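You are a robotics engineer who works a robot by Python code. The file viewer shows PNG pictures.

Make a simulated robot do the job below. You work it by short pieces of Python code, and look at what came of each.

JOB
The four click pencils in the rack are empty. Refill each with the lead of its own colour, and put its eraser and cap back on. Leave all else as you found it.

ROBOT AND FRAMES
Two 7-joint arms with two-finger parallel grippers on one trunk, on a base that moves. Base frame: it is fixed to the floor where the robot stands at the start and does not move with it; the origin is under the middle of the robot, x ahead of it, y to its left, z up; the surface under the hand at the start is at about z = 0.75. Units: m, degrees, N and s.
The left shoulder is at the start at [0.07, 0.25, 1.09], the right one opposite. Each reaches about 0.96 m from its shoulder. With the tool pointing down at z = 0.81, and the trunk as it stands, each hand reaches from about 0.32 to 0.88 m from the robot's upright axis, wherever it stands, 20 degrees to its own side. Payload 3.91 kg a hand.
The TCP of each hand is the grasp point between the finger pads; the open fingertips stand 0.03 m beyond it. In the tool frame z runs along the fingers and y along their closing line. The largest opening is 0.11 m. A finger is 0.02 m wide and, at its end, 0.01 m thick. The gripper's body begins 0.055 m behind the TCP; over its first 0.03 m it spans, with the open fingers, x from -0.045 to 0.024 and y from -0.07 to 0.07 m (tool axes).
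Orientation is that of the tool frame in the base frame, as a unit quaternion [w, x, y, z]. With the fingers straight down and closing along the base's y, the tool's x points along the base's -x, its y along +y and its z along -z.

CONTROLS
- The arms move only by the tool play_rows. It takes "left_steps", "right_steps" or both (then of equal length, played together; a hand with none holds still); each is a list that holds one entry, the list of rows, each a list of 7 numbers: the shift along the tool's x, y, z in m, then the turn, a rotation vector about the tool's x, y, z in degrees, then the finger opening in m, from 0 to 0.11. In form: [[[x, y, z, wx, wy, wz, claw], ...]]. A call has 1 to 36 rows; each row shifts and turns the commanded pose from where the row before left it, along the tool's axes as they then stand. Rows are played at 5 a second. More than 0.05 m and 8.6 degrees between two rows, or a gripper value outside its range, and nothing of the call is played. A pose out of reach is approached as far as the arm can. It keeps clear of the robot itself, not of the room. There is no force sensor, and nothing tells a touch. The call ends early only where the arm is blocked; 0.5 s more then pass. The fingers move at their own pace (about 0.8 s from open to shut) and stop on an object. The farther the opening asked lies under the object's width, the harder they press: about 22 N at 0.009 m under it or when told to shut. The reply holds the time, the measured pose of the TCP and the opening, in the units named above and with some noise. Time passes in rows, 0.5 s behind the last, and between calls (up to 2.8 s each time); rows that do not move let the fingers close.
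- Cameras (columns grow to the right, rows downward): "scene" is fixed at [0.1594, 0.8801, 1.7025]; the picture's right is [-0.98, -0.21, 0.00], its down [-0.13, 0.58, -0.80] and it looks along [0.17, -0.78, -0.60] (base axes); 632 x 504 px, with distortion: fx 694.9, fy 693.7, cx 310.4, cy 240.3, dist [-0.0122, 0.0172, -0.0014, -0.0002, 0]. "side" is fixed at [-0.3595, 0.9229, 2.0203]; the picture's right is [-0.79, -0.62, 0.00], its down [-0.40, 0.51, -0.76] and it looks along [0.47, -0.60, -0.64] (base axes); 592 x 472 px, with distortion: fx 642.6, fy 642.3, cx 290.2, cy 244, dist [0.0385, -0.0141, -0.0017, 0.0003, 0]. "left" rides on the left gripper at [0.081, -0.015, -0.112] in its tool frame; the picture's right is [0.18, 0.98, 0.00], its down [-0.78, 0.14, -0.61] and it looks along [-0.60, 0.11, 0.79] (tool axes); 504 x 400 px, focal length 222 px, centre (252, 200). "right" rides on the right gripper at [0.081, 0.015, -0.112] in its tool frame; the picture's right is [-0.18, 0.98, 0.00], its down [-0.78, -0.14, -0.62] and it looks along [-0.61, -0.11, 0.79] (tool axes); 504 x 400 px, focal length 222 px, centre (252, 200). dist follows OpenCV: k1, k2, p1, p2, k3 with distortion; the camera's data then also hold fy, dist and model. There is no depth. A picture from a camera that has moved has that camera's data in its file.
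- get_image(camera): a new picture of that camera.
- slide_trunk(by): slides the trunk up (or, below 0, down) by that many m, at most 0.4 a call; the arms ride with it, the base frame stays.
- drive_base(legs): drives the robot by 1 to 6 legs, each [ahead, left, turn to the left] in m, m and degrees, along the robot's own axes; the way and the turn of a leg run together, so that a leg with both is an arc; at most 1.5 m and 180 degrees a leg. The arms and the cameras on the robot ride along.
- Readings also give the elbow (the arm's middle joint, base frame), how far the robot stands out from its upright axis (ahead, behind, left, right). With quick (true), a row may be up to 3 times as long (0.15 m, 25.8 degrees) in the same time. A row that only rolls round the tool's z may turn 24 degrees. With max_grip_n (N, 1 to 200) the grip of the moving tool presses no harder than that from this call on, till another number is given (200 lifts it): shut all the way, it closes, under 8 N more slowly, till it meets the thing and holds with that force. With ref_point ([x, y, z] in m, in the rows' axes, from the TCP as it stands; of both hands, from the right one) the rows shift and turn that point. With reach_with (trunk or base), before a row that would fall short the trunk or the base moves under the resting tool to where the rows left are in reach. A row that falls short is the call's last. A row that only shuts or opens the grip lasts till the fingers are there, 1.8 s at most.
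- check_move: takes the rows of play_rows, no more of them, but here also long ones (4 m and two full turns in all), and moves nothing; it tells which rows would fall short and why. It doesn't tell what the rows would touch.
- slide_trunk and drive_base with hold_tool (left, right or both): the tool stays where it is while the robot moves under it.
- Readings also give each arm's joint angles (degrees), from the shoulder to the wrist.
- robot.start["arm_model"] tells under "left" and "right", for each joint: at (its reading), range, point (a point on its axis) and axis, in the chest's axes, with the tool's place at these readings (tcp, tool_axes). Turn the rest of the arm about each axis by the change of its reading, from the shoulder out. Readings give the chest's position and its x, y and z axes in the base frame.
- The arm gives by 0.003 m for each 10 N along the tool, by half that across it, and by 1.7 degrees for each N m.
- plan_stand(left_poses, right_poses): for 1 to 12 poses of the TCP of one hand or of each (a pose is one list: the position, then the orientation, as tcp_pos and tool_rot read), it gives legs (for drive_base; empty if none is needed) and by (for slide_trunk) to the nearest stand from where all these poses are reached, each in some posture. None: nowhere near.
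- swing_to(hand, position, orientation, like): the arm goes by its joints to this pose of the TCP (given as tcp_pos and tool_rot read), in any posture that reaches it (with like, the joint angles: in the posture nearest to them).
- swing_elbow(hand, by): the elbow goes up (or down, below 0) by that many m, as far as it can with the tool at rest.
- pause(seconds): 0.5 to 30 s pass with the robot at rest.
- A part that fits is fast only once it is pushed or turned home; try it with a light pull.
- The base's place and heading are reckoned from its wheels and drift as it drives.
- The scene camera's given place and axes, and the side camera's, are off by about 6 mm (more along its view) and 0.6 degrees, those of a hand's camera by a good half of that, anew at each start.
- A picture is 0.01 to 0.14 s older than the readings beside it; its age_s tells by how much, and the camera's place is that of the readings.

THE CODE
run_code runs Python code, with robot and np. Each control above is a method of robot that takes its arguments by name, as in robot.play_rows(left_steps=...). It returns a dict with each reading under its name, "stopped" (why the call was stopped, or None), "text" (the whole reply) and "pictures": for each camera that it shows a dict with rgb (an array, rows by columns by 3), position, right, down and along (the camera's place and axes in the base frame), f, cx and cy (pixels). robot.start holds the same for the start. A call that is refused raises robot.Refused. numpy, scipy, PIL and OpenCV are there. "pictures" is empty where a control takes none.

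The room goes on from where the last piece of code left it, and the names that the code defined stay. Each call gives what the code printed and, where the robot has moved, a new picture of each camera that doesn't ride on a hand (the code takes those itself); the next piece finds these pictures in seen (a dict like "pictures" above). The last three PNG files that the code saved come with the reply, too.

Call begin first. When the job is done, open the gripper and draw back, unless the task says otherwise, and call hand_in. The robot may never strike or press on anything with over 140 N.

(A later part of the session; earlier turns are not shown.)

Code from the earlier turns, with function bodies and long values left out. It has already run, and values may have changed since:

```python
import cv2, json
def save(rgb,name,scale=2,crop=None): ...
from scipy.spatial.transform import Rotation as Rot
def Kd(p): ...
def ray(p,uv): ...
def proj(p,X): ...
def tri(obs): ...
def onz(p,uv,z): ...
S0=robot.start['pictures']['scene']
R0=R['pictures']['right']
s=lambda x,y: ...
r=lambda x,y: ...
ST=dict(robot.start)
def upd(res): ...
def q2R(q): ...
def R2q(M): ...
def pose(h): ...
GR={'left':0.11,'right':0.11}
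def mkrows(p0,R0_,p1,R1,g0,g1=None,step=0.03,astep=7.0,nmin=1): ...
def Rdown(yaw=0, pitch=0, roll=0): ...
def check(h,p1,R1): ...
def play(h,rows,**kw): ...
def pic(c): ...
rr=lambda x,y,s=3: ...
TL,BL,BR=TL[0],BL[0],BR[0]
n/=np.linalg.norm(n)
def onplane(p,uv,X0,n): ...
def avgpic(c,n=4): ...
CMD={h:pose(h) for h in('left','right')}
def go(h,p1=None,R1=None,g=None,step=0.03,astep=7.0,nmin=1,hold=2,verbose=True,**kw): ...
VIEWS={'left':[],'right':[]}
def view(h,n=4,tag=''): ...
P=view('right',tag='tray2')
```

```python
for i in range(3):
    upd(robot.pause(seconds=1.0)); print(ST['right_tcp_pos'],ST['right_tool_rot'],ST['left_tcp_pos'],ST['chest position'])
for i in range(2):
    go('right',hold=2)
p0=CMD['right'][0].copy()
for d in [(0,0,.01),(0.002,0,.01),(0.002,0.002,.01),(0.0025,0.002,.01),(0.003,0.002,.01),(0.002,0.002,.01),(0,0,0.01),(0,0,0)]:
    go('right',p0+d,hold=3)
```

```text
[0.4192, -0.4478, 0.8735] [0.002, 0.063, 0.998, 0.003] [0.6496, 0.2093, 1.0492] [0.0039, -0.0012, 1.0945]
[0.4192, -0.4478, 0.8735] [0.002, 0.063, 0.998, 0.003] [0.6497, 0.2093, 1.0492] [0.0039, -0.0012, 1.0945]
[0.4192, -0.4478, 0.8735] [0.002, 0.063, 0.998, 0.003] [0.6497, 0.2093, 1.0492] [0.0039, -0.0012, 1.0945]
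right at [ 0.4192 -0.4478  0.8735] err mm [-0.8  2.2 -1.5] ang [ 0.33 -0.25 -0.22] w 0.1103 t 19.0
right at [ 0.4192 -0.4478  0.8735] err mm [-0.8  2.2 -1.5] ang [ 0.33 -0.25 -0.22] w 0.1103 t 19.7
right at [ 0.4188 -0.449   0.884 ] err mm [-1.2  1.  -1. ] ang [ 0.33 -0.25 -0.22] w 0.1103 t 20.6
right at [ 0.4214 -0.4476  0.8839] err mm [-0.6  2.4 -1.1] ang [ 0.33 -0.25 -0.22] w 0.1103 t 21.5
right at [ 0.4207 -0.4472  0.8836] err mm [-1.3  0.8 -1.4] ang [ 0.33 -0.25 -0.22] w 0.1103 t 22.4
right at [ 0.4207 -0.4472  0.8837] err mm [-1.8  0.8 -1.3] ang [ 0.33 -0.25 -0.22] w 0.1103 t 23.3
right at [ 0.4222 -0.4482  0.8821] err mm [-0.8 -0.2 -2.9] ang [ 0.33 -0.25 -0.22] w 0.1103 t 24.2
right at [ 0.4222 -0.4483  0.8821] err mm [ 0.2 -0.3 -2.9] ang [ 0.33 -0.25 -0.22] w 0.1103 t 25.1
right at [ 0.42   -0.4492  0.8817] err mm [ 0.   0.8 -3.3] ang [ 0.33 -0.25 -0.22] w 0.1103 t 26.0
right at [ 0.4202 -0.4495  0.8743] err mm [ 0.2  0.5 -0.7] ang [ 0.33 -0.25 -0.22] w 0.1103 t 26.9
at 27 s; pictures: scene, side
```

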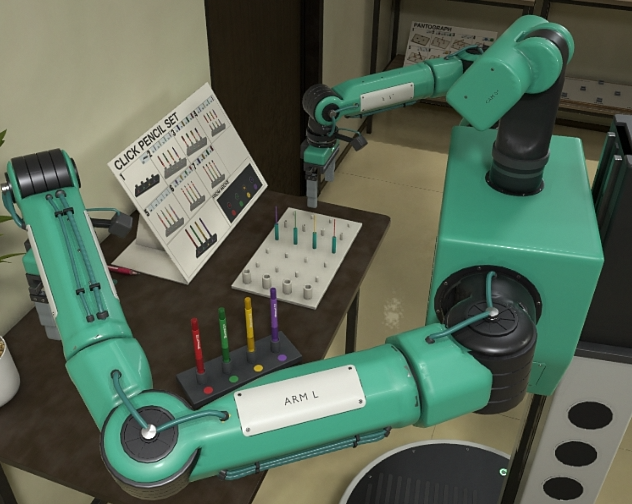

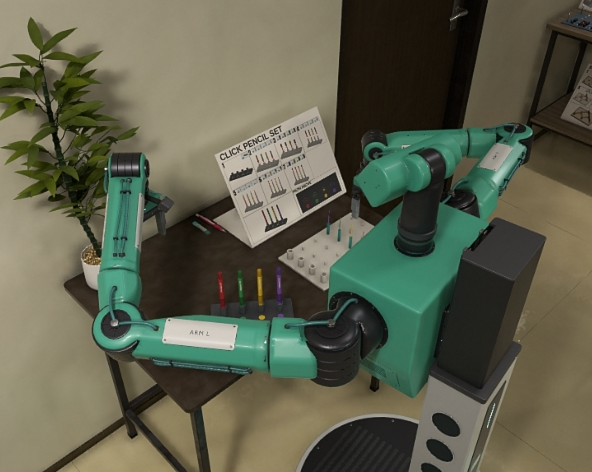

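```python
def gray(p): return cv2.cvtColor(np.asarray(p['rgb'],np.float32),cv2.COLOR_RGB2GRAY)
def track(g0,g1,uv,half=10,guess=(0,0)):
    # subpixel translation of a patch by ECC
    T=cv2.getRectSubPix(g0,(2*half+1,2*half+1),tuple(map(float,uv)))
    W=np.array([[1,0,uv[0]-half+guess[0]],[0,1,uv[1]-half+guess[1]]],np.float32)
    cc,W=cv2.findTransformECC(T,g1,W,cv2.MOTION_TRANSLATION,(3,100,1e-6),None,1)
    return np.array([W[0,2]+half,W[1,2]+half]),cc
rc=lambda x,y,s=3,y0=140,x0=0:(503-(x0+(x+0.5)/s-0.5),399-(y0+(y+0.5)/s-0.5))
ref=view('right',tag='tray3')
feats=[rc(*u) for u in [(652,642),(643,461),(635,324),(629,216),(956,702),(812,168),(92,565),(286,532),(238,727),(153,409)]]
Xs=np.array([onz(ref,u,0.765 if i not in(4,5) else 0.755) for i,u in enumerate(feats)])
from scipy.optimize import least_squares
def relmove(ref,p,feats,Xs):
    g0,g1=gray(ref),gray(p)
    uv=np.array([track(g0,g1,u,8,proj(p,X)-np.array(u))[0] for u,X in zip(feats,Xs)])
    def f(d):
        return (proj(ref,Xs-d)-uv).ravel()
    o=least_squares(f,np.zeros(3),x_scale=1e-3);return o.x,np.sqrt(np.mean(o.fun**2))
p0=CMD['right'][0].copy()
for d in [(0,0,0),(0.001,0,0),(0.002,0,0),(0.003,0,0),(0.003,0.001,0),(0.003,0.002,0),(0.003,0.002,0.001),(0.003,0.002,0.002),(0.0025,0.002,0.002),(0.002,0.002,0.002),(0.002,0.0015,0.002),(0,0,0.005),(0,0,0)]:
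    go('right',p0+d,hold=3,verbose=False)
    p=avgpic('right',3)
    dd,e=relmove(ref,p,feats,Xs)
    print('cmd',np.array(d)*1000,'read',((pose('right')[0]-ref['tcp'])*1000).round(2),'campos',((p['position']-ref['position'])*1000).round(2),'seen',(dd*1000).round(2),round(e,3),ST['right_tool_rot'])
```

```text
cmd [0 0 0] read [ 0.  -0.1  0. ] campos [-0.1 -0.1  0.1] seen [-0.09 -0.09  0.03] 0.045 [0.002, 0.063, 0.998, 0.003]
cmd [1. 0. 0.] read [-0.2 -0.4 -1.3] campos [ 2.9 -0.9  0.4] seen [ 1.26 -0.74 -0.19] 0.115 [0.002, 0.063, 0.998, 0.003]
cmd [2. 0. 0.] read [ 2.7 -0.3  0.1] campos [ 4.9 -2.4  1.6] seen [ 2.98 -1.25  0.4 ] 0.108 [0.002, 0.063, 0.998, 0.003]
cmd [3. 0. 0.] read [ 3.2 -0.1 -0.2] campos [ 5.3 -2.2  1.2] seen [ 3.42 -1.01  0.03] 0.139 [0.002, 0.063, 0.998, 0.003]
cmd [3. 1. 0.] read [ 4.3  0.8 -2. ] campos [ 5.4 -1.   0.7] seen [ 3.85  0.21 -0.17] 0.152 [0.002, 0.063, 0.998, 0.003]
cmd [3. 2. 0.] read [ 2.8  1.7 -1.6] campos [ 4.5  0.6 -1. ] seen [ 3.41  1.2  -0.37] 0.128 [0.002, 0.063, 0.998, 0.003]
cmd [3. 2. 1.] read [ 3.1  2.  -0.8] campos [4.7 0.8 0.4] seen [3.49 1.32 0.93] 0.168 [0.002, 0.063, 0.998, 0.003]
cmd [3. 2. 2.] read [3.6 0.8 1.8] campos [5.3 2.  1.9] seen [4.24 1.49 1.77] 0.137 [0.002, 0.063, 0.998, 0.003]
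cmd [2.5 2.  2. ] read [3.6 0.8 1.8] campos [5.3 2.  1.8] seen [4.21 1.55 1.7 ] 0.139 [0.002, 0.063, 0.998, 0.003]
cmd [2. 2. 2.] read [ 2.9  2.3 -0.5] campos [4.4 0.4 2.4] seen [2.83 1.25 1.45] 0.144 [0.002, 0.063, 0.998, 0.003]
cmd [2.  1.5 2. ] read [ 3.2  1.8 -0.1] campos [ 4.1 -0.6  3.6] seen [3.12 0.74 1.81] 0.118 [0.002, 0.063, 0.998, 0.003]
cmd [0. 0. 5.] read [ 1.9 -0.4  3.5] campos [ 2.5 -1.6  4.6] seen [ 1.09 -0.81  4.64] 0.125 [0.002, 0.063, 0.998, 0.003]
cmd [0 0 0] read [ 0.9  0.  -1.2] campos [ 1.8 -1.4 -0.5] seen [ 0.78 -0.83 -0.46] 0.128 [0.002, 0.063, 0.998, 0.003]
at 39 s; pictures: scene, side
```

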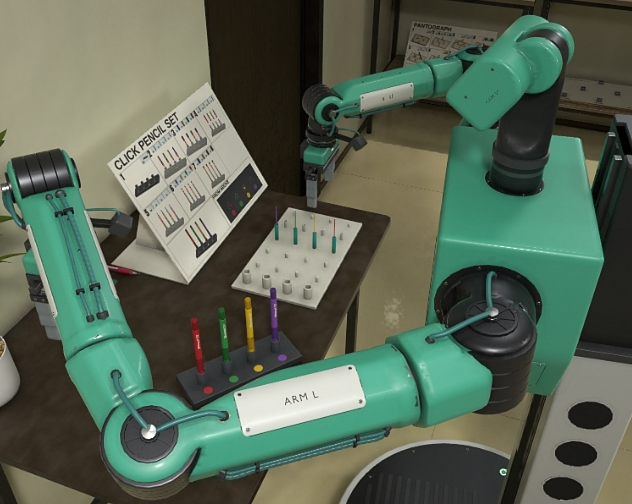

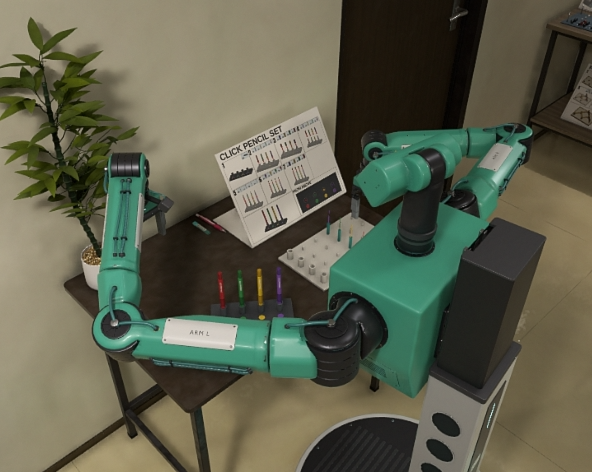

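```python
def relmove6(ref,p,feats,Xs):
    g0,g1=gray(ref),gray(p)
    uv=np.array([track(g0,g1,u,8,proj(p,X)-np.array(u))[0] for u,X in zip(feats,Xs)])
    def f(d):
        return (proj(ref,Xs-d)-uv).ravel()
    o=least_squares(f,np.zeros(3),x_scale=1e-3);return o.x,np.sqrt(np.mean(o.fun**2))
seq=[(0.00025*i,0,0) for i in list(range(1,11))+list(range(9,-1,-1))]+[(0,0.00025*i,0) for i in list(range(1,7))+list(range(5,-1,-1))]
for d in seq:
    go('right',p0+d,hold=2,verbose=False)
    p=avgpic('right',2)
    dd,e=relmove(ref,p,feats,Xs)
    print('cmd',np.array(d)*1000,'read',((pose('right')[0]-ref['tcp'])*1000).round(2),'seen',(dd*1000).round(2),round(e,3),ST['right_joint angles'],ST['chest position'])
```

```text
cmd [0.25 0.   0.  ] read [ 0.9 -0.1 -1.1] seen [ 0.78 -0.9  -0.37] 0.127 [70.1, 87.8, -74.7, 123.5, -93.2, 86.1, -137.1] [0.0039, -0.0012, 1.0945]
cmd [0.5 0.  0. ] read [ 0.9 -0.1 -1.2] seen [ 0.76 -0.91 -0.39] 0.131 [70.1, 87.8, -74.7, 123.5, -93.2, 86.1, -137.1] [0.0039, -0.0012, 1.0945]
cmd [0.75 0.   0.  ] read [ 1.3  0.7 -0.8] seen [ 1.54 -0.65  0.41] 0.121 [70.2, 87.7, -74.6, 123.4, -93.1, 86.3, -137.1] [0.004, -0.0012, 1.0945]
cmd [1. 0. 0.] read [ 1.2  0.6 -0.8] seen [ 1.49 -0.64  0.34] 0.106 [70.2, 87.7, -74.6, 123.4, -93.1, 86.3, -137.1] [0.0039, -0.0012, 1.0945]
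cmd [1.25 0.   0.  ] read [ 0.5 -1.1 -0.5] seen [ 1.37 -1.81  0.28] 0.172 [70.2, 87.8, -74.6, 123.3, -93.1, 86.2, -137.3] [0.0039, -0.0013, 1.0945]
cmd [1.5 0.  0. ] read [ 2.2 -1.1 -0.7] seen [ 2.15 -1.58  0.02] 0.12 [70.2, 87.6, -74.6, 123.2, -93.1, 86.2, -137.3] [0.004, -0.0012, 1.0945]
cmd [1.75 0.   0.  ] read [ 2.1 -1.1 -0.7] seen [ 2.05 -1.58  0.02] 0.126 [70.2, 87.7, -74.6, 123.2, -93.1, 86.2, -137.3] [0.0039, -0.0012, 1.0945]
cmd [2. 0. 0.] read [ 2.1 -1.2 -0.7] seen [ 2.08 -1.63  0.06] 0.131 [70.2, 87.7, -74.6, 123.2, -93.1, 86.2, -137.3] [0.0039, -0.0012, 1.0945]
cmd [2.25 0.   0.  ] read [ 3.6  0.8 -1.2] seen [ 2.66 -0.27 -0.22] 0.134 [70.1, 87.5, -74.6, 123.2, -93.2, 86.3, -137.1] [0.004, -0.0012, 1.0945]
cmd [2.5 0.  0. ] read [ 3.5  0.7 -1.2] seen [ 2.59 -0.38 -0.2 ] 0.132 [70.1, 87.5, -74.6, 123.2, -93.2, 86.3, -137.1] [0.0039, -0.0012, 1.0945]
cmd [2.25 0.   0.  ] read [ 3.5  0.7 -1.2] seen [ 2.58 -0.4  -0.15] 0.144 [70.1, 87.5, -74.6, 123.2, -93.2, 86.3, -137.1] [0.0039, -0.0012, 1.0945]
cmd [2. 0. 0.] read [ 3.5  0.7 -1.2] seen [ 2.59 -0.38 -0.17] 0.139 [70.1, 87.5, -74.6, 123.2, -93.2, 86.3, -137.1] [0.0039, -0.0012, 1.0945]
cmd [1.75 0.   0.  ] read [ 3.5  0.7 -1.2] seen [ 2.61 -0.37 -0.19] 0.141 [70.1, 87.5, -74.6, 123.2, -93.2, 86.3, -137.1] [0.0039, -0.0012, 1.0945]
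cmd [1.5 0.  0. ] read [ 3.3  0.7 -1.4] seen [ 2.33 -0.38 -0.38] 0.124 [70.1, 87.5, -74.6, 123.3, -93.2, 86.2, -137.1] [0.0039, -0.0012, 1.0945]
cmd [1.25 0.   0.  ] read [ 3.3  0.6 -1.4] seen [ 2.34 -0.42 -0.37] 0.106 [70.1, 87.5, -74.6, 123.3, -93.2, 86.2, -137.1] [0.0039, -0.0012, 1.0945]
cmd [1. 0. 0.] read [ 1.5  0.2 -1.2] seen [ 2.08 -0.4  -0.56] 0.105 [70.1, 87.6, -74.6, 123.3, -93.2, 86.2, -137.1] [0.0039, -0.0012, 1.0945]
cmd [0.75 0.   0.  ] read [ 1.5  0.1 -1.3] seen [ 2.01 -0.47 -0.57] 0.129 [70.1, 87.6, -74.6, 123.3, -93.2, 86.2, -137.1] [0.0039, -0.0012, 1.0945]
cmd [0.5 0.  0. ] read [ 0.2 -0.2 -1.8] seen [ 0.61 -0.73 -0.64] 0.092 [70.0, 87.8, -74.6, 123.5, -93.2, 86.1, -137.1] [0.0038, -0.0012, 1.0945]
cmd [0.25 0.   0.  ] read [ 0.3 -0.2 -1.9] seen [ 0.73 -0.72 -0.68] 0.097 [70.0, 87.8, -74.6, 123.5, -93.2, 86.1, -137.1] [0.0039, -0.0012, 1.0945]
cmd [0. 0. 0.] read [ 1.  -0.8 -1.2] seen [ 1.55 -0.45  0.17] 0.102 [70.1, 87.6, -74.5, 123.4, -93.1, 86.3, -137.1] [0.0039, -0.0012, 1.0945]
cmd [0.   0.25 0.  ] read [-1.5 -0.6 -1.8] seen [ 1.06 -0.56 -0.9 ] 0.13 [70.0, 87.7, -74.6, 123.4, -93.2, 86.1, -137.1] [0.0039, -0.0012, 1.0945]
cmd [0.  0.5 0. ] read [-1.5 -0.6 -1.7] seen [ 1.14 -0.55 -0.66] 0.122 [70.0, 87.7, -74.6, 123.4, -93.2, 86.1, -137.1] [0.0039, -0.0012, 1.0945]
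cmd [0.   0.75 0.  ] read [-1.5 -0.6 -1.7] seen [ 1.16 -0.52 -0.68] 0.112 [70.0, 87.7, -74.6, 123.4, -93.2, 86.1, -137.1] [0.0039, -0.0012, 1.0945]
cmd [0. 1. 0.] read [-1.5 -0.6 -1.7] seen [ 1.12 -0.51 -0.68] 0.118 [70.0, 87.7, -74.6, 123.4, -93.2, 86.1, -137.1] [0.0039, -0.0012, 1.0945]
cmd [0.   1.25 0.  ] read [-1.5 -0.6 -1.7] seen [ 1.12 -0.52 -0.68] 0.119 [70.0, 87.7, -74.6, 123.4, -93.2, 86.1, -137.1] [0.0039, -0.0012, 1.0945]
cmd [0.  1.5 0. ] read [-0.7  1.4 -1. ] seen [ 0.68  0.46 -0.93] 0.092 [70.0, 87.7, -74.6, 123.6, -93.3, 86.1, -136.9] [0.0039, -0.0012, 1.0945]
cmd [0.   1.25 0.  ] read [-0.7  1.4 -1. ] seen [ 0.66  0.47 -0.9 ] 0.099 [70.0, 87.7, -74.6, 123.6, -93.3, 86.1, -136.9] [0.0039, -0.0012, 1.0945]
cmd [0. 1. 0.] read [ 0.7  0.8 -0.2] seen [ 0.42  0.47 -0.09] 0.076 [70.0, 87.7, -74.5, 123.6, -93.2, 86.2, -136.9] [0.0039, -0.0012, 1.0945]
cmd [0.   0.75 0.  ] read [ 0.4 -0.2 -1.6] seen [ 0.13 -0.29 -0.32] 0.082 [70.0, 87.8, -74.5, 123.6, -93.2, 86.1, -137.0] [0.0039, -0.0013, 1.0945]
cmd [0.  0.5 0. ] read [ 0.5  0.  -1.6] seen [ 0.11 -0.15 -0.39] 0.052 [70.0, 87.8, -74.5, 123.6, -93.2, 86.1, -137.0] [0.0039, -0.0012, 1.0945]
cmd [0.   0.25 0.  ] read [ 0.5  0.  -1.6] seen [ 0.13 -0.14 -0.35] 0.054 [70.0, 87.8, -74.5, 123.6, -93.2, 86.1, -137.0] [0.0039, -0.0012, 1.0945]
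cmd [0. 0. 0.] read [ 0.5  0.  -1.6] seen [ 0.14 -0.15 -0.37] 0.051 [70.0, 87.8, -74.5, 123.6, -93.2, 86.1, -137.0] [0.0039, -0.0012, 1.0945]
at 61 s; pictures: scene, side
```

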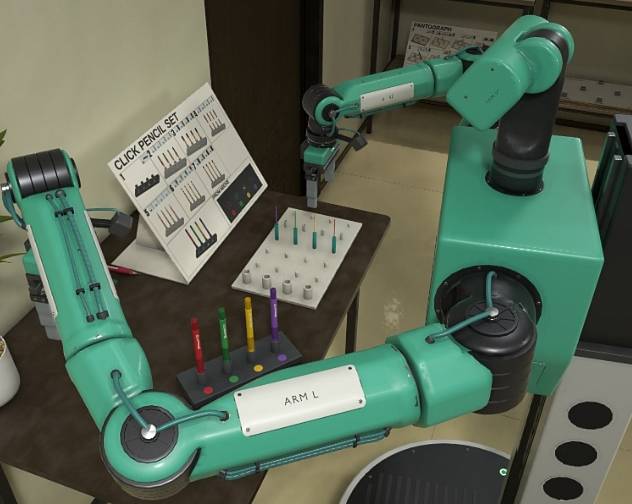

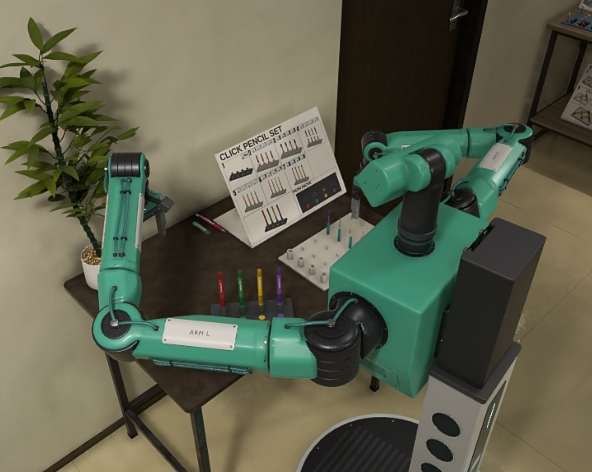

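```python
LOG={'left':[],'right':[]}
_go=go
def go(h,*a,**k):
    res=_go(h,*a,**k); LOG[h].append((CMD[h][0].copy(),CMD[h][1].copy())+pose(h)); return res
def view(h,n=4,tag=''):
    p=avgpic(h,n);p['tcp'],p['R']=pose(h);p['tag']=tag;p['w']=ST[h+'_gripper_width'];p['hand']=h;p['cmd']=(CMD[h][0].copy(),CMD[h][1].copy())
    VIEWS[h].append(p);return p
def sheet(ims,name,cols=3,scale=1):
    ims=[np.asarray(i).astype(np.uint8) for i in ims]
    H=max(i.shape[0] for i in ims);W=max(i.shape[1] for i in ims);rows=(len(ims)+cols-1)//cols
    S=np.zeros((rows*(H+4),cols*(W+4),3),np.uint8)
    for k,i in enumerate(ims):
        y=(k//cols)*(H+4);x=(k%cols)*(W+4);S[y:y+i.shape[0],x:x+i.shape[1]]=i
    save(S,name,scale)
cal=[]
go('right',[0.43,-0.43,0.91],Rdown(-7,0))
for p,Rm in [([0.44,-0.43,0.90],Rdown(-7,0)),([0.44,-0.40,0.90],Rdown(15,0)),([0.45,-0.45,0.89],Rdown(-30,0)),([0.45,-0.46,0.90],Rdown(-60,0)),([0.44,-0.46,0.90],Rdown(-95,0)),([0.42,-0.45,0.90],Rdown(-130,0)),([0.41,-0.42,0.90],Rdown(-170,0)),
             ([0.44,-0.44,0.91],Rdown(-90,-15)),([0.44,-0.46,0.91],Rdown(-60,20)),([0.46,-0.42,0.91],Rdown(-7,20)),([0.43,-0.42,0.92],Rdown(-7,-12)),([0.45,-0.35,0.93],Rdown(0,0))]:
    t=check('right',p,Rm)
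    if 'every row' not in t: print(p,t);continue
    go('right',p,Rm,hold=4)
    cal.append(view('right',tag='cal'))
sheet([np.rot90(p['rgb'],2)[140:] for p in cal],'c.png')
print(ST['text'])
```

```text
right at [ 0.4303 -0.4298  0.908 ] err mm [ 0.3  0.2 -2. ] ang [ 0.33 -0.25 -0.22] w 0.1103 t 62.1
right at [ 0.4399 -0.43    0.8961] err mm [-0.1  0.  -3.9] ang [ 0.33 -0.25 -0.22] w 0.1103 t 63.2
right at [ 0.4396 -0.3992  0.8976] err mm [-0.4  0.8 -2.4] ang [ 0.    0.   -0.07] w 0.1103 t 64.9
right at [ 0.4483 -0.4504  0.8886] err mm [-1.7 -0.4 -1.4] ang [ 0.03  0.11 -0.38] w 0.1103 t 67.2
right at [ 0.4485 -0.4608  0.8985] err mm [-1.5 -0.8 -1.5] ang [ 0.4  -0.23 -0.36] w 0.1103 t 69.1
right at [ 0.4387 -0.4599  0.8977] err mm [-1.3  0.1 -2.3] ang [ 0.08  0.08 -0.43] w 0.1103 t 71.2
right at [ 0.4212 -0.451   0.8983] err mm [ 1.2 -1.  -1.7] ang [ 0.3  -0.11 -0.2 ] w 0.1103 t 73.1
right at [ 0.4096 -0.42    0.898 ] err mm [-0.4  0.  -2. ] ang [ 0.01 -0.11 -0.24] w 0.1103 t 75.2
right at [ 0.4393 -0.4396  0.9089] err mm [-0.7  0.4 -1.1] ang [ 0.37 -0.21 -0.27] w 0.1103 t 78.5
right at [ 0.4412 -0.459   0.9085] err mm [ 1.2  1.  -1.5] ang [ 0.29 -0.01 -0.29] w 0.1103 t 80.8
right at [ 0.4616 -0.4206  0.9081] err mm [ 1.6 -0.6 -1.9] ang [ 0.02 -0.19 -0.44] w 0.1103 t 83.3
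right at [ 0.4297 -0.4188  0.9179] err mm [-0.3  1.2 -2.1] ang [ 0.38 -0.29 -0.19] w 0.1103 t 85.2
right at [ 0.4504 -0.3499  0.9279] err mm [ 0.4  0.1 -2.1] ang [ 0.34 -0.23 -0.11] w 0.1103 t 87.0
time_s: 87.0
left_tcp_pos: [0.6497, 0.2095, 1.0491]
left_tool_rot: [-0.002, -0.001, 1.0, 0.0]
left_gripper_width: 0.1099
left_joint angles: [86.9, 33.1, -62.2, 85.0, 84.6, -115.7, 50.0]
left_elbow: [0.4142, 0.4551, 1.0836]
right_tcp_pos: [0.4504, -0.3499, 0.9279]
right_tool_rot: [0.002, 0.001, 1.0, 0.003]
right_gripper_width: 0.1103
right_joint angles: [68.4, 71.4, -60.2, 125.4, -90.3, 101.0, -127.6]
right_elbow: [0.2068, -0.6239, 1.048]
right joints allow a turn about the tool's z of: [300.0, -40.0]
trunk travel left (down, up): [-0.525, 0.415]
robot x, y, heading: [-0.0016, -0.0021, 0.3]
stands out: [0.707, 0.29, 0.539, 0.704]
chest position: [0.0041, -0.001, 1.0899]
chest axes: [[1.0, 0.0, -0.0037], [0.0, 1.0, 0.0007], [0.0037, -0.0007, 1.0]]
at 87 s; pictures: scene, side, c.png
```

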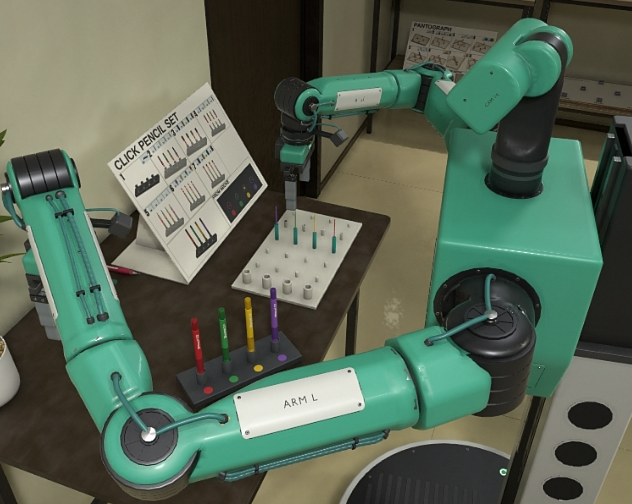

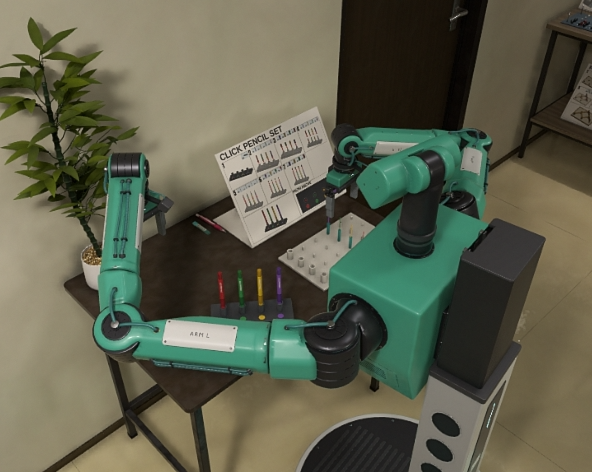

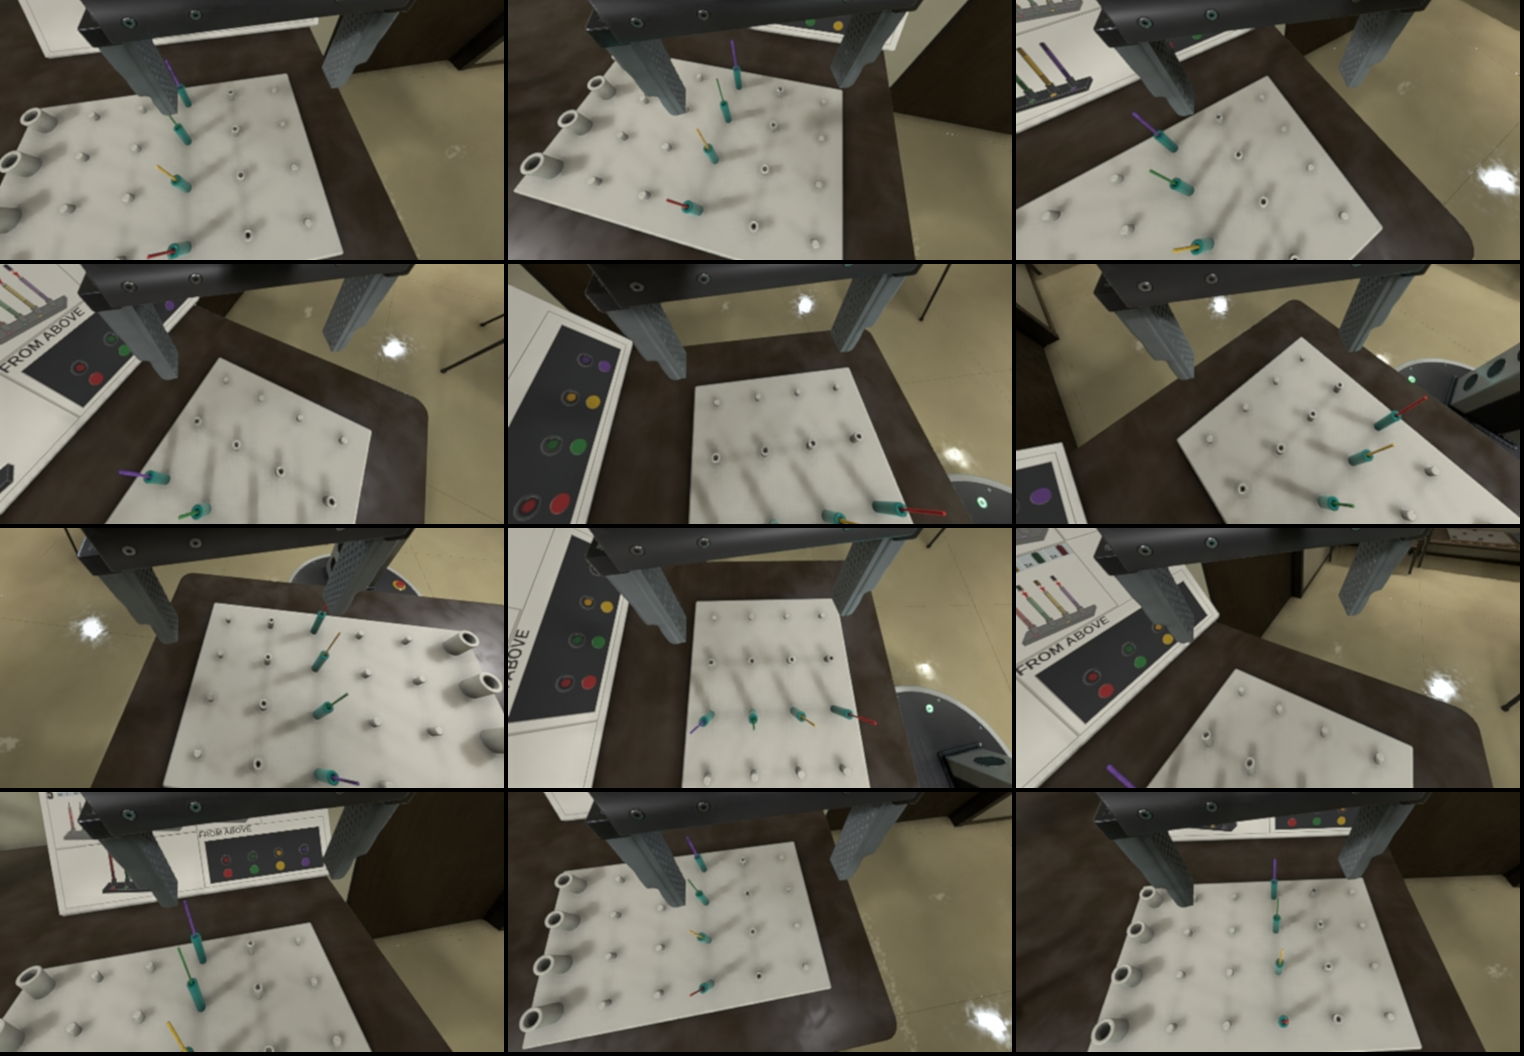

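```python
from scipy import ndimage as ndi
def nominal(h):
    p=VIEWS[h]
    ts=np.array([v['R'].T@(v['position']-v['tcp']) for v in p])
    Rs=Rot.from_matrix([v['R'].T@np.array([v['right'],v['down'],v['along']]).T for v in p])
    return ts,Rs
ts,Rs=nominal('right');print(ts.mean(0),ts.std(0),Rs.mean().as_matrix(),np.degrees((Rs*Rs.mean().inv()).as_rotvec()).std(0))
HE={'right':(np.array([0.081,0.015,-0.112]),Rs.mean().as_matrix())}
def cam(v,pose_=None,he=None):
    t,Rc=HE[v['hand']] if he is None else he
    p,Rm=pose_ if pose_ is not None else v.get('pose',(v['tcp'],v['R']))
    M=Rm@Rc
    return dict(position=p+Rm@t,right=M[:,0],down=M[:,1],along=M[:,2],f=FOC.get(v['hand'],221.5),cx=PP[v['hand']][0],cy=PP[v['hand']][1])
FOC={};PP={'left':(251.5,199.5),'right':(251.5,199.5)}
def darkblob(v,uv,search=6,rad=3.0):
    g=gray(v);x,y=int(round(uv[0])),int(round(uv[1]))
    if x<search+5 or y<search+3 or x>503-search-5 or y>399-search-5:return None
    dog=ndi.gaussian_filter(g,1.0)-ndi.gaussian_filter(g,2.5)
    sub=dog[y-search:y+search+1,x-search:x+search+1]
    j,i=np.unravel_index(sub.argmin(),sub.shape);x+=i-search;y+=j-search
    if dog[y,x]>-8:return None
    big=cv2.resize(g[y-4:y+5,x-4:x+5],None,fx=8,fy=8,interpolation=cv2.INTER_CUBIC)
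    m=big[24:48,24:48].min();th=m+0.45*(np.percentile(big,80)-m)
    lab,_=ndi.label(big<th);jj,ii=np.unravel_index(big[24:48,24:48].argmin(),(24,24));k=lab[jj+24,ii+24]
    w=(th-big)*(lab==k);yy,xx=np.mgrid[:72,:72]
    return np.array([x-4+((w*xx).sum()/w.sum()+.5)/8-.5,y-4+((w*yy).sum()/w.sum()+.5)/8-.5])
def colormask(rgb,c):
    r,g,b=[rgb[...,i].astype(float) for i in range(3)]
    return {'red':r-np.maximum(g,b),'green':g-np.maximum(r,b),'yellow':np.minimum(r,g)-b,'purple':np.minimum(b,r+15)-g}[c]
def colorblob(v,uv,c,search=14):
    x,y=int(round(uv[0])),int(round(uv[1]))
    if x<6 or y<6 or x>497 or y>393:return None
    m=ndi.gaussian_filter(colormask(v['rgb'],c),0.6)
    y0,x0=max(0,y-5),max(0,x-5);sub=m[y0:y+6,x0:x+6];j,i=np.unravel_index(sub.argmax(),sub.shape)
    pk=sub.max()
    if pk<18:return None
    lab,_=ndi.label(m>0.5*pk);k=lab==lab[y0+j,x0+i]
    if k.sum()>900 or k[0].any() or k[:,0].any() or k[:,-1].any():return None
    k=ndi.binary_dilation(k,iterations=2);w=np.clip((m/pk-0.25)/0.5,0,1)*k;yy,xx=np.mgrid[:400,:504]
    return np.array([(w*xx).sum(),(w*yy).sum()])/w.sum()
r1=lambda x,y:(503-x,399-140-y)
COL=['red','yellow','green','purple']
LM={}
for c,a,b in zip(COL,[(248,235),(241,175),(235,129),(230,92)],[(857-508,437-264),(811-508,443-264),(765-508,450-264),(716-508,458-264)]):
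    LM['sock_'+c]=tri([(cam(cal[0]),r1(*a)),(cam(cal[4]),r1(*b))])[0]
for c,a,b in zip(['red','green','yellow','purple'],[(228,873-792),(254,869-792),(280,866-792),(305,862-792)],[(560-508,503-264),(578-508,446-264),(593-508,402-264),(604-508,367-264)]):
    LM['card_'+c]=tri([(cam(cal[9]),r1(*a)),(cam(cal[4]),r1(*b))])[0]
print(LM)
def detect(v,names):
    o={}
    for n in names:
        c=cam(v)
        if (LM[n]-c['position'])@c['along']<0.03: continue
        uv=proj(c,LM[n])
        if not(0<uv[0]<504 and 0<uv[1]<235):continue
        u=darkblob(v,uv) if n.startswith('sock') else colorblob(v,uv,n.split('_')[1])
        if u is not None:o[n]=u
    return o
calv=[VIEWS['right'][0],VIEWS['right'][1]]+cal
for v in calv:
    v['obs']=detect(v,list(LM)); print({k:(u-proj(cam(v),LM[k])).round(1).tolist() for k,u in v['obs'].items()})
```

```text
[ 0.0808  0.0141 -0.1124] [0.0011 0.0011 0.001 ] [[-0.1779 -0.7757 -0.6055]
 [ 0.9841 -0.1404 -0.1091]
 [-0.0004 -0.6153  0.7883]] [0.0827 0.0378 0.0754]
{'sock_red': array([ 0.3609, -0.3996,  0.779 ]), 'sock_yellow': array([ 0.4048, -0.4064,  0.7793]), 'sock_green': array([ 0.4478, -0.4121,  0.7819]), 'sock_purple': array([ 0.4912, -0.4177,  0.7832]), 'card_red': array([ 0.6134, -0.4206,  0.7858]), 'card_green': array([ 0.6083, -0.46  ,  0.7858]), 'card_yellow': array([ 0.6038, -0.5003,  0.7833]), 'card_purple': array([ 0.5988, -0.5398,  0.7833])}
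{'sock_yellow': [-0.7, 0.3], 'sock_green': [-0.8, 1.5], 'sock_purple': [-1.0, 1.5], 'card_red': [-0.3, 1.1], 'card_green': [-0.6, 0.9], 'card_yellow': [-0.5, 1.6], 'card_purple': [-1.1, 1.2]}
{'sock_red': [-1.9, -2.0], 'sock_yellow': [-1.0, -0.9], 'sock_green': [-1.3, -0.4], 'sock_purple': [-2.0, -0.4]}
{'sock_red': [-1.0, 1.3], 'sock_yellow': [-0.4, 0.9], 'sock_green': [-0.4, 1.2], 'sock_purple': [-1.0, 0.8]}
{'sock_red': [-0.5, 0.5], 'sock_yellow': [0.2, 0.9], 'sock_green': [-0.2, 0.8], 'sock_purple': [-0.7, 0.7], 'card_yellow': [-0.1, 1.1]}
{'sock_yellow': [-1.1, -0.4], 'sock_green': [-0.6, 0.9], 'sock_purple': [-1.0, 0.7], 'card_red': [-4.5, 2.0], 'card_green': [-1.0, -1.9]}
{'sock_red': [-1.8, 1.0], 'sock_yellow': [-1.1, 0.3], 'sock_green': [-0.1, 1.0], 'sock_purple': [-0.2, 1.5], 'card_red': [0.4, 0.8], 'card_green': [0.4, 0.6], 'card_purple': [-0.6, 1.3]}
{'sock_red': [-2.6, -0.3], 'sock_yellow': [-2.4, -1.0], 'sock_green': [-0.5, -1.3], 'sock_purple': [0.1, -1.0], 'card_red': [0.4, -2.4], 'card_green': [-0.3, -1.6], 'card_yellow': [0.1, -0.7], 'card_purple': [-0.6, -0.1]}
{'sock_red': [-0.5, -0.4], 'sock_yellow': [-0.5, -1.4], 'sock_green': [1.2, -3.2], 'sock_purple': [2.6, -4.0], 'card_purple': [4.0, -3.0]}
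{'sock_red': [-1.4, -5.8], 'sock_yellow': [-2.9, -0.5], 'sock_green': [-2.6, -2.9], 'sock_purple': [-2.1, -4.9]}
{'sock_red': [-1.9, -0.6], 'sock_yellow': [-1.3, -1.1], 'sock_green': [0.2, -1.2], 'sock_purple': [1.0, -0.8], 'card_red': [1.8, -2.0], 'card_green': [1.1, -1.3], 'card_yellow': [1.5, -0.6]}
{'sock_green': [0.6, -3.2], 'sock_purple': [0.5, -2.4], 'card_red': [1.6, -2.9], 'card_green': [0.9, -2.4], 'card_yellow': [1.0, -1.1]}
{'sock_green': [-1.0, 1.8], 'sock_purple': [-1.5, 1.3], 'card_red': [-0.7, 0.5], 'card_green': [-1.0, 0.3], 'card_yellow': [-0.7, 1.1], 'card_purple': [-1.2, 1.0]}
{'sock_red': [-0.5, -0.4], 'sock_yellow': [0.1, -0.3], 'sock_green': [-0.2, 0.3], 'sock_purple': [-0.4, 0.9]}
{'sock_red': [0.5, 1.7], 'sock_yellow': [1.1, 1.8], 'sock_green': [1.5, 2.3], 'sock_purple': [1.2, 1.9], 'card_red': [1.5, 1.9], 'card_green': [1.4, 1.7], 'card_yellow': [1.0, 2.4]}
at 87 s; pictures: none, as the robot has not moved
```

```python
def fitcmd(h,start=0):
    Lg=LOG[h][start:]
    dR=Rot.from_matrix([l[3]@l[1].T for l in Lg]);Rm=dR.mean()
    d=np.array([l[2]-Rm.apply(l[0]) for l in Lg]);t=d.mean(0)
    print(h,len(Lg),'rot',np.degrees(Rm.as_rotvec()),'sd',np.degrees((dR*Rm.inv()).as_rotvec()).std(0),'pos sd mm',d.std(0)*1000,'offset at last',(Rm.apply(Lg[-1][0])+t-Lg[-1][0])*1000)
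    return Rm.as_matrix(),t
def rebase(h,start=0):
    Rm,t=fitcmd(h,start)
    CMD[h]=(Rm@CMD[h][0]+t,Rm@CMD[h][1])
    for i in range(start,len(LOG[h])):
        l=LOG[h][i];LOG[h][i]=(Rm@l[0]+t,Rm@l[1],l[2],l[3])
    for v in VIEWS[h]:
        if 'cmd' in v and v.get('epoch',0)==EPOCH[h]: v['cmd']=(Rm@v['cmd'][0]+t,Rm@v['cmd'][1])
EPOCH={'left':0,'right':0}
rebase('right')
def prior(v):
    if 'cmd' not in v: return v['tcp'],v['R'],0.001
    p=0.75*v['cmd'][0]+0.25*v['tcp'];Rm=Rot.from_matrix([v['cmd'][1],v['R']]).mean().as_matrix()
    return p,Rm,0.0005
def BA(views,names,hands=('right',),fixLM=(),fitf=False,sig=0.25,verbose=True,apply=True):
    names=[n for n in names if n not in fixLM]
    nh=len(hands)*7;nl=3*len(names)
    pri=[prior(v) for v in views]
    def unpack(x):
        he={h:(HE[h][0]+x[7*i:7*i+3]*1e-3,HE[h][1]@Rot.from_rotvec(np.radians(x[7*i+3:7*i+6])).as_matrix(),FOC.get(h,221.5)+x[7*i+6]) for i,h in enumerate(hands)}
        lm=dict(LM);lm.update({n:LM[n]+x[nh+3*i:nh+3*i+3]*1e-3 for i,n in enumerate(names)})
        ps=[(pr[0]+x[nh+nl+6*i:nh+nl+6*i+3]*1e-3,Rot.from_rotvec(np.radians(x[nh+nl+6*i+3:nh+nl+6*i+6])).as_matrix()@pr[1]) for i,pr in enumerate(pri)]
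        return he,lm,ps
    def f(x,det=False):
        he,lm,ps=unpack(x);res=[];D=[]
        for v,pp in zip(views,ps):
            h=v['hand'];t,Rc,ff=he[h] if h in he else HE[h]+(FOC.get(h,221.5),)
            M=pp[1]@Rc;o=pp[0]+pp[1]@t;d={}
            for n,u in v['obs'].items():
                Xc=M.T@(lm[n]-o);e=np.array([Xc[0]/Xc[2]*ff+251.5-u[0],Xc[1]/Xc[2]*ff+199.5-u[1]]);res+=list(e/sig);d[n]=e
            D.append(d)
        for i,pr in enumerate(pri):
            res+=list(x[nh+nl+6*i:nh+nl+6*i+3]*1e-3/pr[2])+list(x[nh+nl+6*i+3:nh+nl+6*i+6]/0.12)
        for i,h in enumerate(hands):
            res+=list(x[7*i:7*i+3]/6)+list(x[7*i+3:7*i+6]/0.8)+[x[7*i+6]/(3 if fitf else 0.01)]
        return D if det else np.array(res)
    o=least_squares(f,np.zeros(nh+nl+6*len(views)),loss='soft_l1',f_scale=2.0)
    he,lm,ps=unpack(o.x);D=f(o.x,True)
    C=np.linalg.pinv(o.jac.T@o.jac);sd=np.sqrt(np.diag(C))
    if verbose:
        for i,h in enumerate(hands):print(h,'dHE',o.x[7*i:7*i+7].round(2),'sd',sd[7*i:7*i+7].round(2),'t',he[h][0])
        E=np.array([e for d in D for e in d.values()]);print('rms px',np.sqrt((E**2).mean()),'median',np.median(np.abs(E)))
        print('pose corr sd',o.x[nh+nl:].reshape(-1,6).std(0))
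        for i,d in enumerate(D):
            for n,e in d.items():
                if np.abs(e).max()>0.8:print(' outlier',i,n,e.round(1))
    if apply:
        for h in hands:HE[h]=he[h][:2];FOC[h]=he[h][2]
        LM.update(lm)
        for v,pp in zip(views,ps):v['pose']=pp
    return o
BA(calv,list(LM),fitf=True,apply=False)
BA(calv,list(LM))
for v in calv: v['obs']=detect(v,list(LM))
BA(calv,list(LM))
for n in LM:print(n,LM[n])
```

```text
right 13 rot [ 0.222  -0.1305 -0.2639] sd [0.1558 0.1299 0.1093] pos sd mm [0.9921 0.6555 0.698 ] offset at last [ 0.1827 -0.07   -1.656 ]
right dHE [ 0.99  1.46  0.67 -0.    0.08  0.24 -0.24] sd [1.09 0.62 1.22 0.18 0.18 0.21 0.82] t [ 0.082   0.0165 -0.1113]
rms px 0.5453348651843261 median 0.058814622273885675
pose corr sd [0.4642 0.2025 0.3203 0.0322 0.0561 0.0632]
 outlier 4 card_red [ 3.3 -1.7]
 outlier 4 card_green [-0.2  1.9]
 outlier 8 sock_red [-0.4  5.2]
right dHE [ 1.18  1.53  0.6  -0.02  0.07  0.24 -0.  ] sd [0.89 0.58 1.19 0.18 0.17 0.21 0.01] t [ 0.0822  0.0165 -0.1114]
rms px 0.544984902671934 median 0.05993851299746211
pose corr sd [0.4656 0.2034 0.3216 0.0323 0.0558 0.0629]
 outlier 4 card_red [ 3.3 -1.7]
 outlier 4 card_green [-0.2  1.9]
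 outlier 8 sock_red [-0.4  5.2]
right dHE [ 0.12 -0.09  0.05 -0.02  0.02  0.03 -0.  ] sd [0.9  0.59 1.19 0.18 0.18 0.21 0.01] t [ 0.0823  0.0164 -0.1114]
rms px 0.547039983307933 median 0.058229500649076726
pose corr sd [0.4702 0.2012 0.3323 0.0316 0.0551 0.0634]
 outlier 4 card_red [ 3.3 -1.7]
 outlier 4 card_green [-0.2  1.9]
 outlier 8 sock_red [-0.4  5.2]
sock_red [ 0.3601 -0.3982  0.7727]
sock_yellow [ 0.4054 -0.4047  0.7738]
sock_green [ 0.4507 -0.4112  0.7741]
sock_purple [ 0.496  -0.4177  0.7744]
card_red [ 0.6229 -0.4203  0.7773]
card_green [ 0.6171 -0.4612  0.7771]
card_yellow [ 0.6114 -0.5026  0.7768]
card_purple [ 0.6057 -0.5441  0.7765]
at 87 s; pictures: none, as the robot has not moved
```

```python
calv[4]['obs'].pop('card_red',None);calv[4]['obs'].pop('card_green',None);calv[8]['obs'].pop('sock_red',None)
BA(calv,list(LM))
for n in LM:print(n,LM[n])
RL=Rdown(-45,90,180);print(RL)
poses=[list(p)+R2q(RL) for p in [(0.418,-0.013,0.84),(0.525,0.094,0.84),(0.36,0.045,0.84),(0.467,0.152,0.84)]]
RR=Rdown(45)
rposes=[list(p)+R2q(RR) for p in [(0.418,-0.013,0.92),(0.525,0.094,0.92),(0.418,-0.013,1.02),(0.525,0.094,1.02)]]
print(robot.plan_stand(left_poses=poses,right_poses=rposes)['text'])
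def checkpath(h,wps):
    p0,R0_=CMD[h];rows=[]
    for p1,R1 in wps:
        rows+=mkrows(p0,R0_,np.array(p1,float),R1,GR[h],step=0.15,astep=40);p0,R0_=np.array(p1,float),R1
    return robot.check_move(**{h+'_steps':[rows]})['text']
for sgn in(1,-1):
    print(sgn,checkpath('left',[([0.60,0.25,1.0],Rdown(-20,45,0)),([0.55,0.25,1.0],Rdown(-30,60,90*sgn)),([0.5,0.22,0.98],Rdown(-45,75,179*sgn)),([0.467,0.152,0.84],RL),([0.36,0.045,0.84],RL),([0.418,-0.013,0.84],RL)]))
print(checkpath('right',[([0.44,-0.2,1.0],Rdown(20)),([0.42,-0.013,1.0],RR),([0.525,0.094,1.0],RR)]))
```

```text
right dHE [-0.85  0.26 -0.26  0.17 -0.09 -0.05 -0.  ] sd [0.9  0.59 1.19 0.18 0.18 0.21 0.01] t [ 0.0815  0.0167 -0.1116]
rms px 0.08075827701078303 median 0.042310201810785486
pose corr sd [0.4635 0.2104 0.2795 0.0311 0.0552 0.0307]
sock_red [ 0.3602 -0.3982  0.774 ]
sock_yellow [ 0.4054 -0.4047  0.7743]
sock_green [ 0.4506 -0.4112  0.7744]
sock_purple [ 0.496  -0.4178  0.7746]
card_red [ 0.6228 -0.4202  0.7772]
card_green [ 0.6171 -0.4612  0.777 ]
card_yellow [ 0.6113 -0.5025  0.7767]
card_purple [ 0.6056 -0.544   0.7764]
[[ 0.     -0.7071  0.7071]
 [-0.     -0.7071 -0.7071]
 [ 1.      0.     -0.    ]]
legs: []
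by: 0.0
1 every row is in reach
-1 every row is in reach
every row is in reach
at 87 s; pictures: scene, side
```

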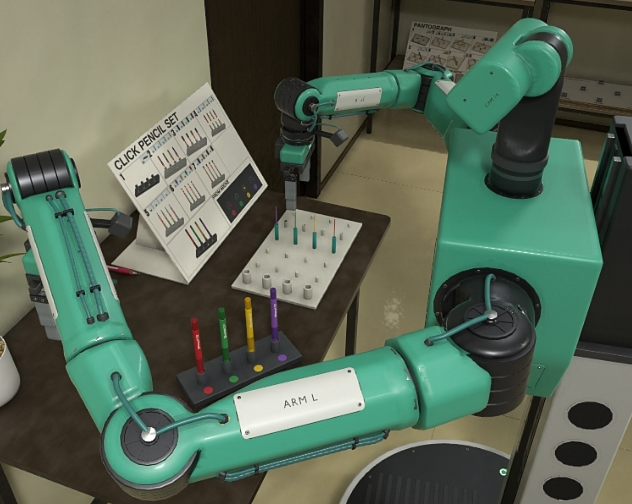

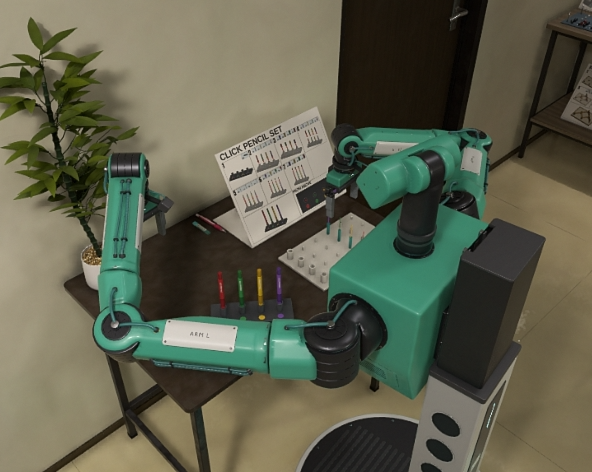

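```python
go('right',[0.44,-0.2,1.0],Rdown(10))
rk=[]
for p,Rm in [([0.43,-0.02,0.975],Rdown(45)),([0.50,0.02,0.975],Rdown(45)),([0.47,0.03,0.975],Rdown(0)),([0.46,0.03,0.975],Rdown(-45)),([0.45,0.02,0.975],Rdown(-90)),([0.44,0.0,0.975],Rdown(-135))]:
    t=check('right',p,Rm)
    if 'every row' not in t: print(p,t);continue
    go('right',p,Rm,hold=4)
    rk.append(view('right',tag='rack'))
sheet([np.rot90(p['rgb'],2)[140:] for p in rk],'c.png',2,1.6)
print(ST['text'])
```

```text
right at [ 0.4416 -0.1992  0.9999] err mm [ 1.6  0.8 -0.1] ang [-0.01  0.11  0.21] w 0.1103 t 88.8
right at [ 0.4296 -0.0203  0.9744] err mm [-0.4 -0.3 -0.6] ang [-0.38 -0.28  0.18] w 0.1103 t 91.7
right at [0.5007 0.0192 0.9764] err mm [ 0.7 -0.8  1.4] ang [-0.38 -0.28  0.18] w 0.1103 t 93.2
right at [0.4698 0.0308 0.9746] err mm [-0.2  0.8 -0.4] ang [-0.23 -0.23  0.  ] w 0.1103 t 95.6
right at [0.4596 0.0315 0.9735] err mm [-0.4  1.5 -1.5] ang [-0.13 -0.32  0.23] w 0.1103 t 97.9
right at [0.449  0.0201 0.9753] err mm [-1.   0.1  0.3] ang [-0.16 -0.    0.24] w 0.1103 t 100.3
right at [0.441  0.0001 0.9753] err mm [1.  0.1 0.3] ang [-0.21 -0.09  0.18] w 0.1103 t 102.6
time_s: 102.6
left_tcp_pos: [0.6491, 0.2114, 1.0484]
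left_tool_rot: [-0.002, -0.001, 1.0, -0.001]
left_gripper_width: 0.1099
left_joint angles: [86.7, 33.3, -62.4, 85.3, 84.6, -115.3, 50.1]
left_elbow: [0.4147, 0.456, 1.0848]
right_tcp_pos: [0.441, 0.0001, 0.9753]
right_tool_rot: [0.002, 0.923, 0.384, 0.0]
right_gripper_width: 0.1103
right_joint angles: [97.6, 20.2, -86.3, 115.0, -81.2, 92.9, 49.9]
right_elbow: [0.4491, -0.3698, 1.1482]
right joints allow a turn about the tool's z of: [170.0, -220.0]
trunk travel left (down, up): [-0.528, 0.412]
robot x, y, heading: [-0.0016, -0.0021, 0.3]
stands out: [0.706, 0.29, 0.542, 0.432]
chest position: [0.0049, 0.0012, 1.0946]
chest axes: [[1.0, 0.0, -0.0043], [0.0, 1.0, -0.0006], [0.0043, 0.0006, 1.0]]
at 103 s; pictures: scene, side, c.png
```

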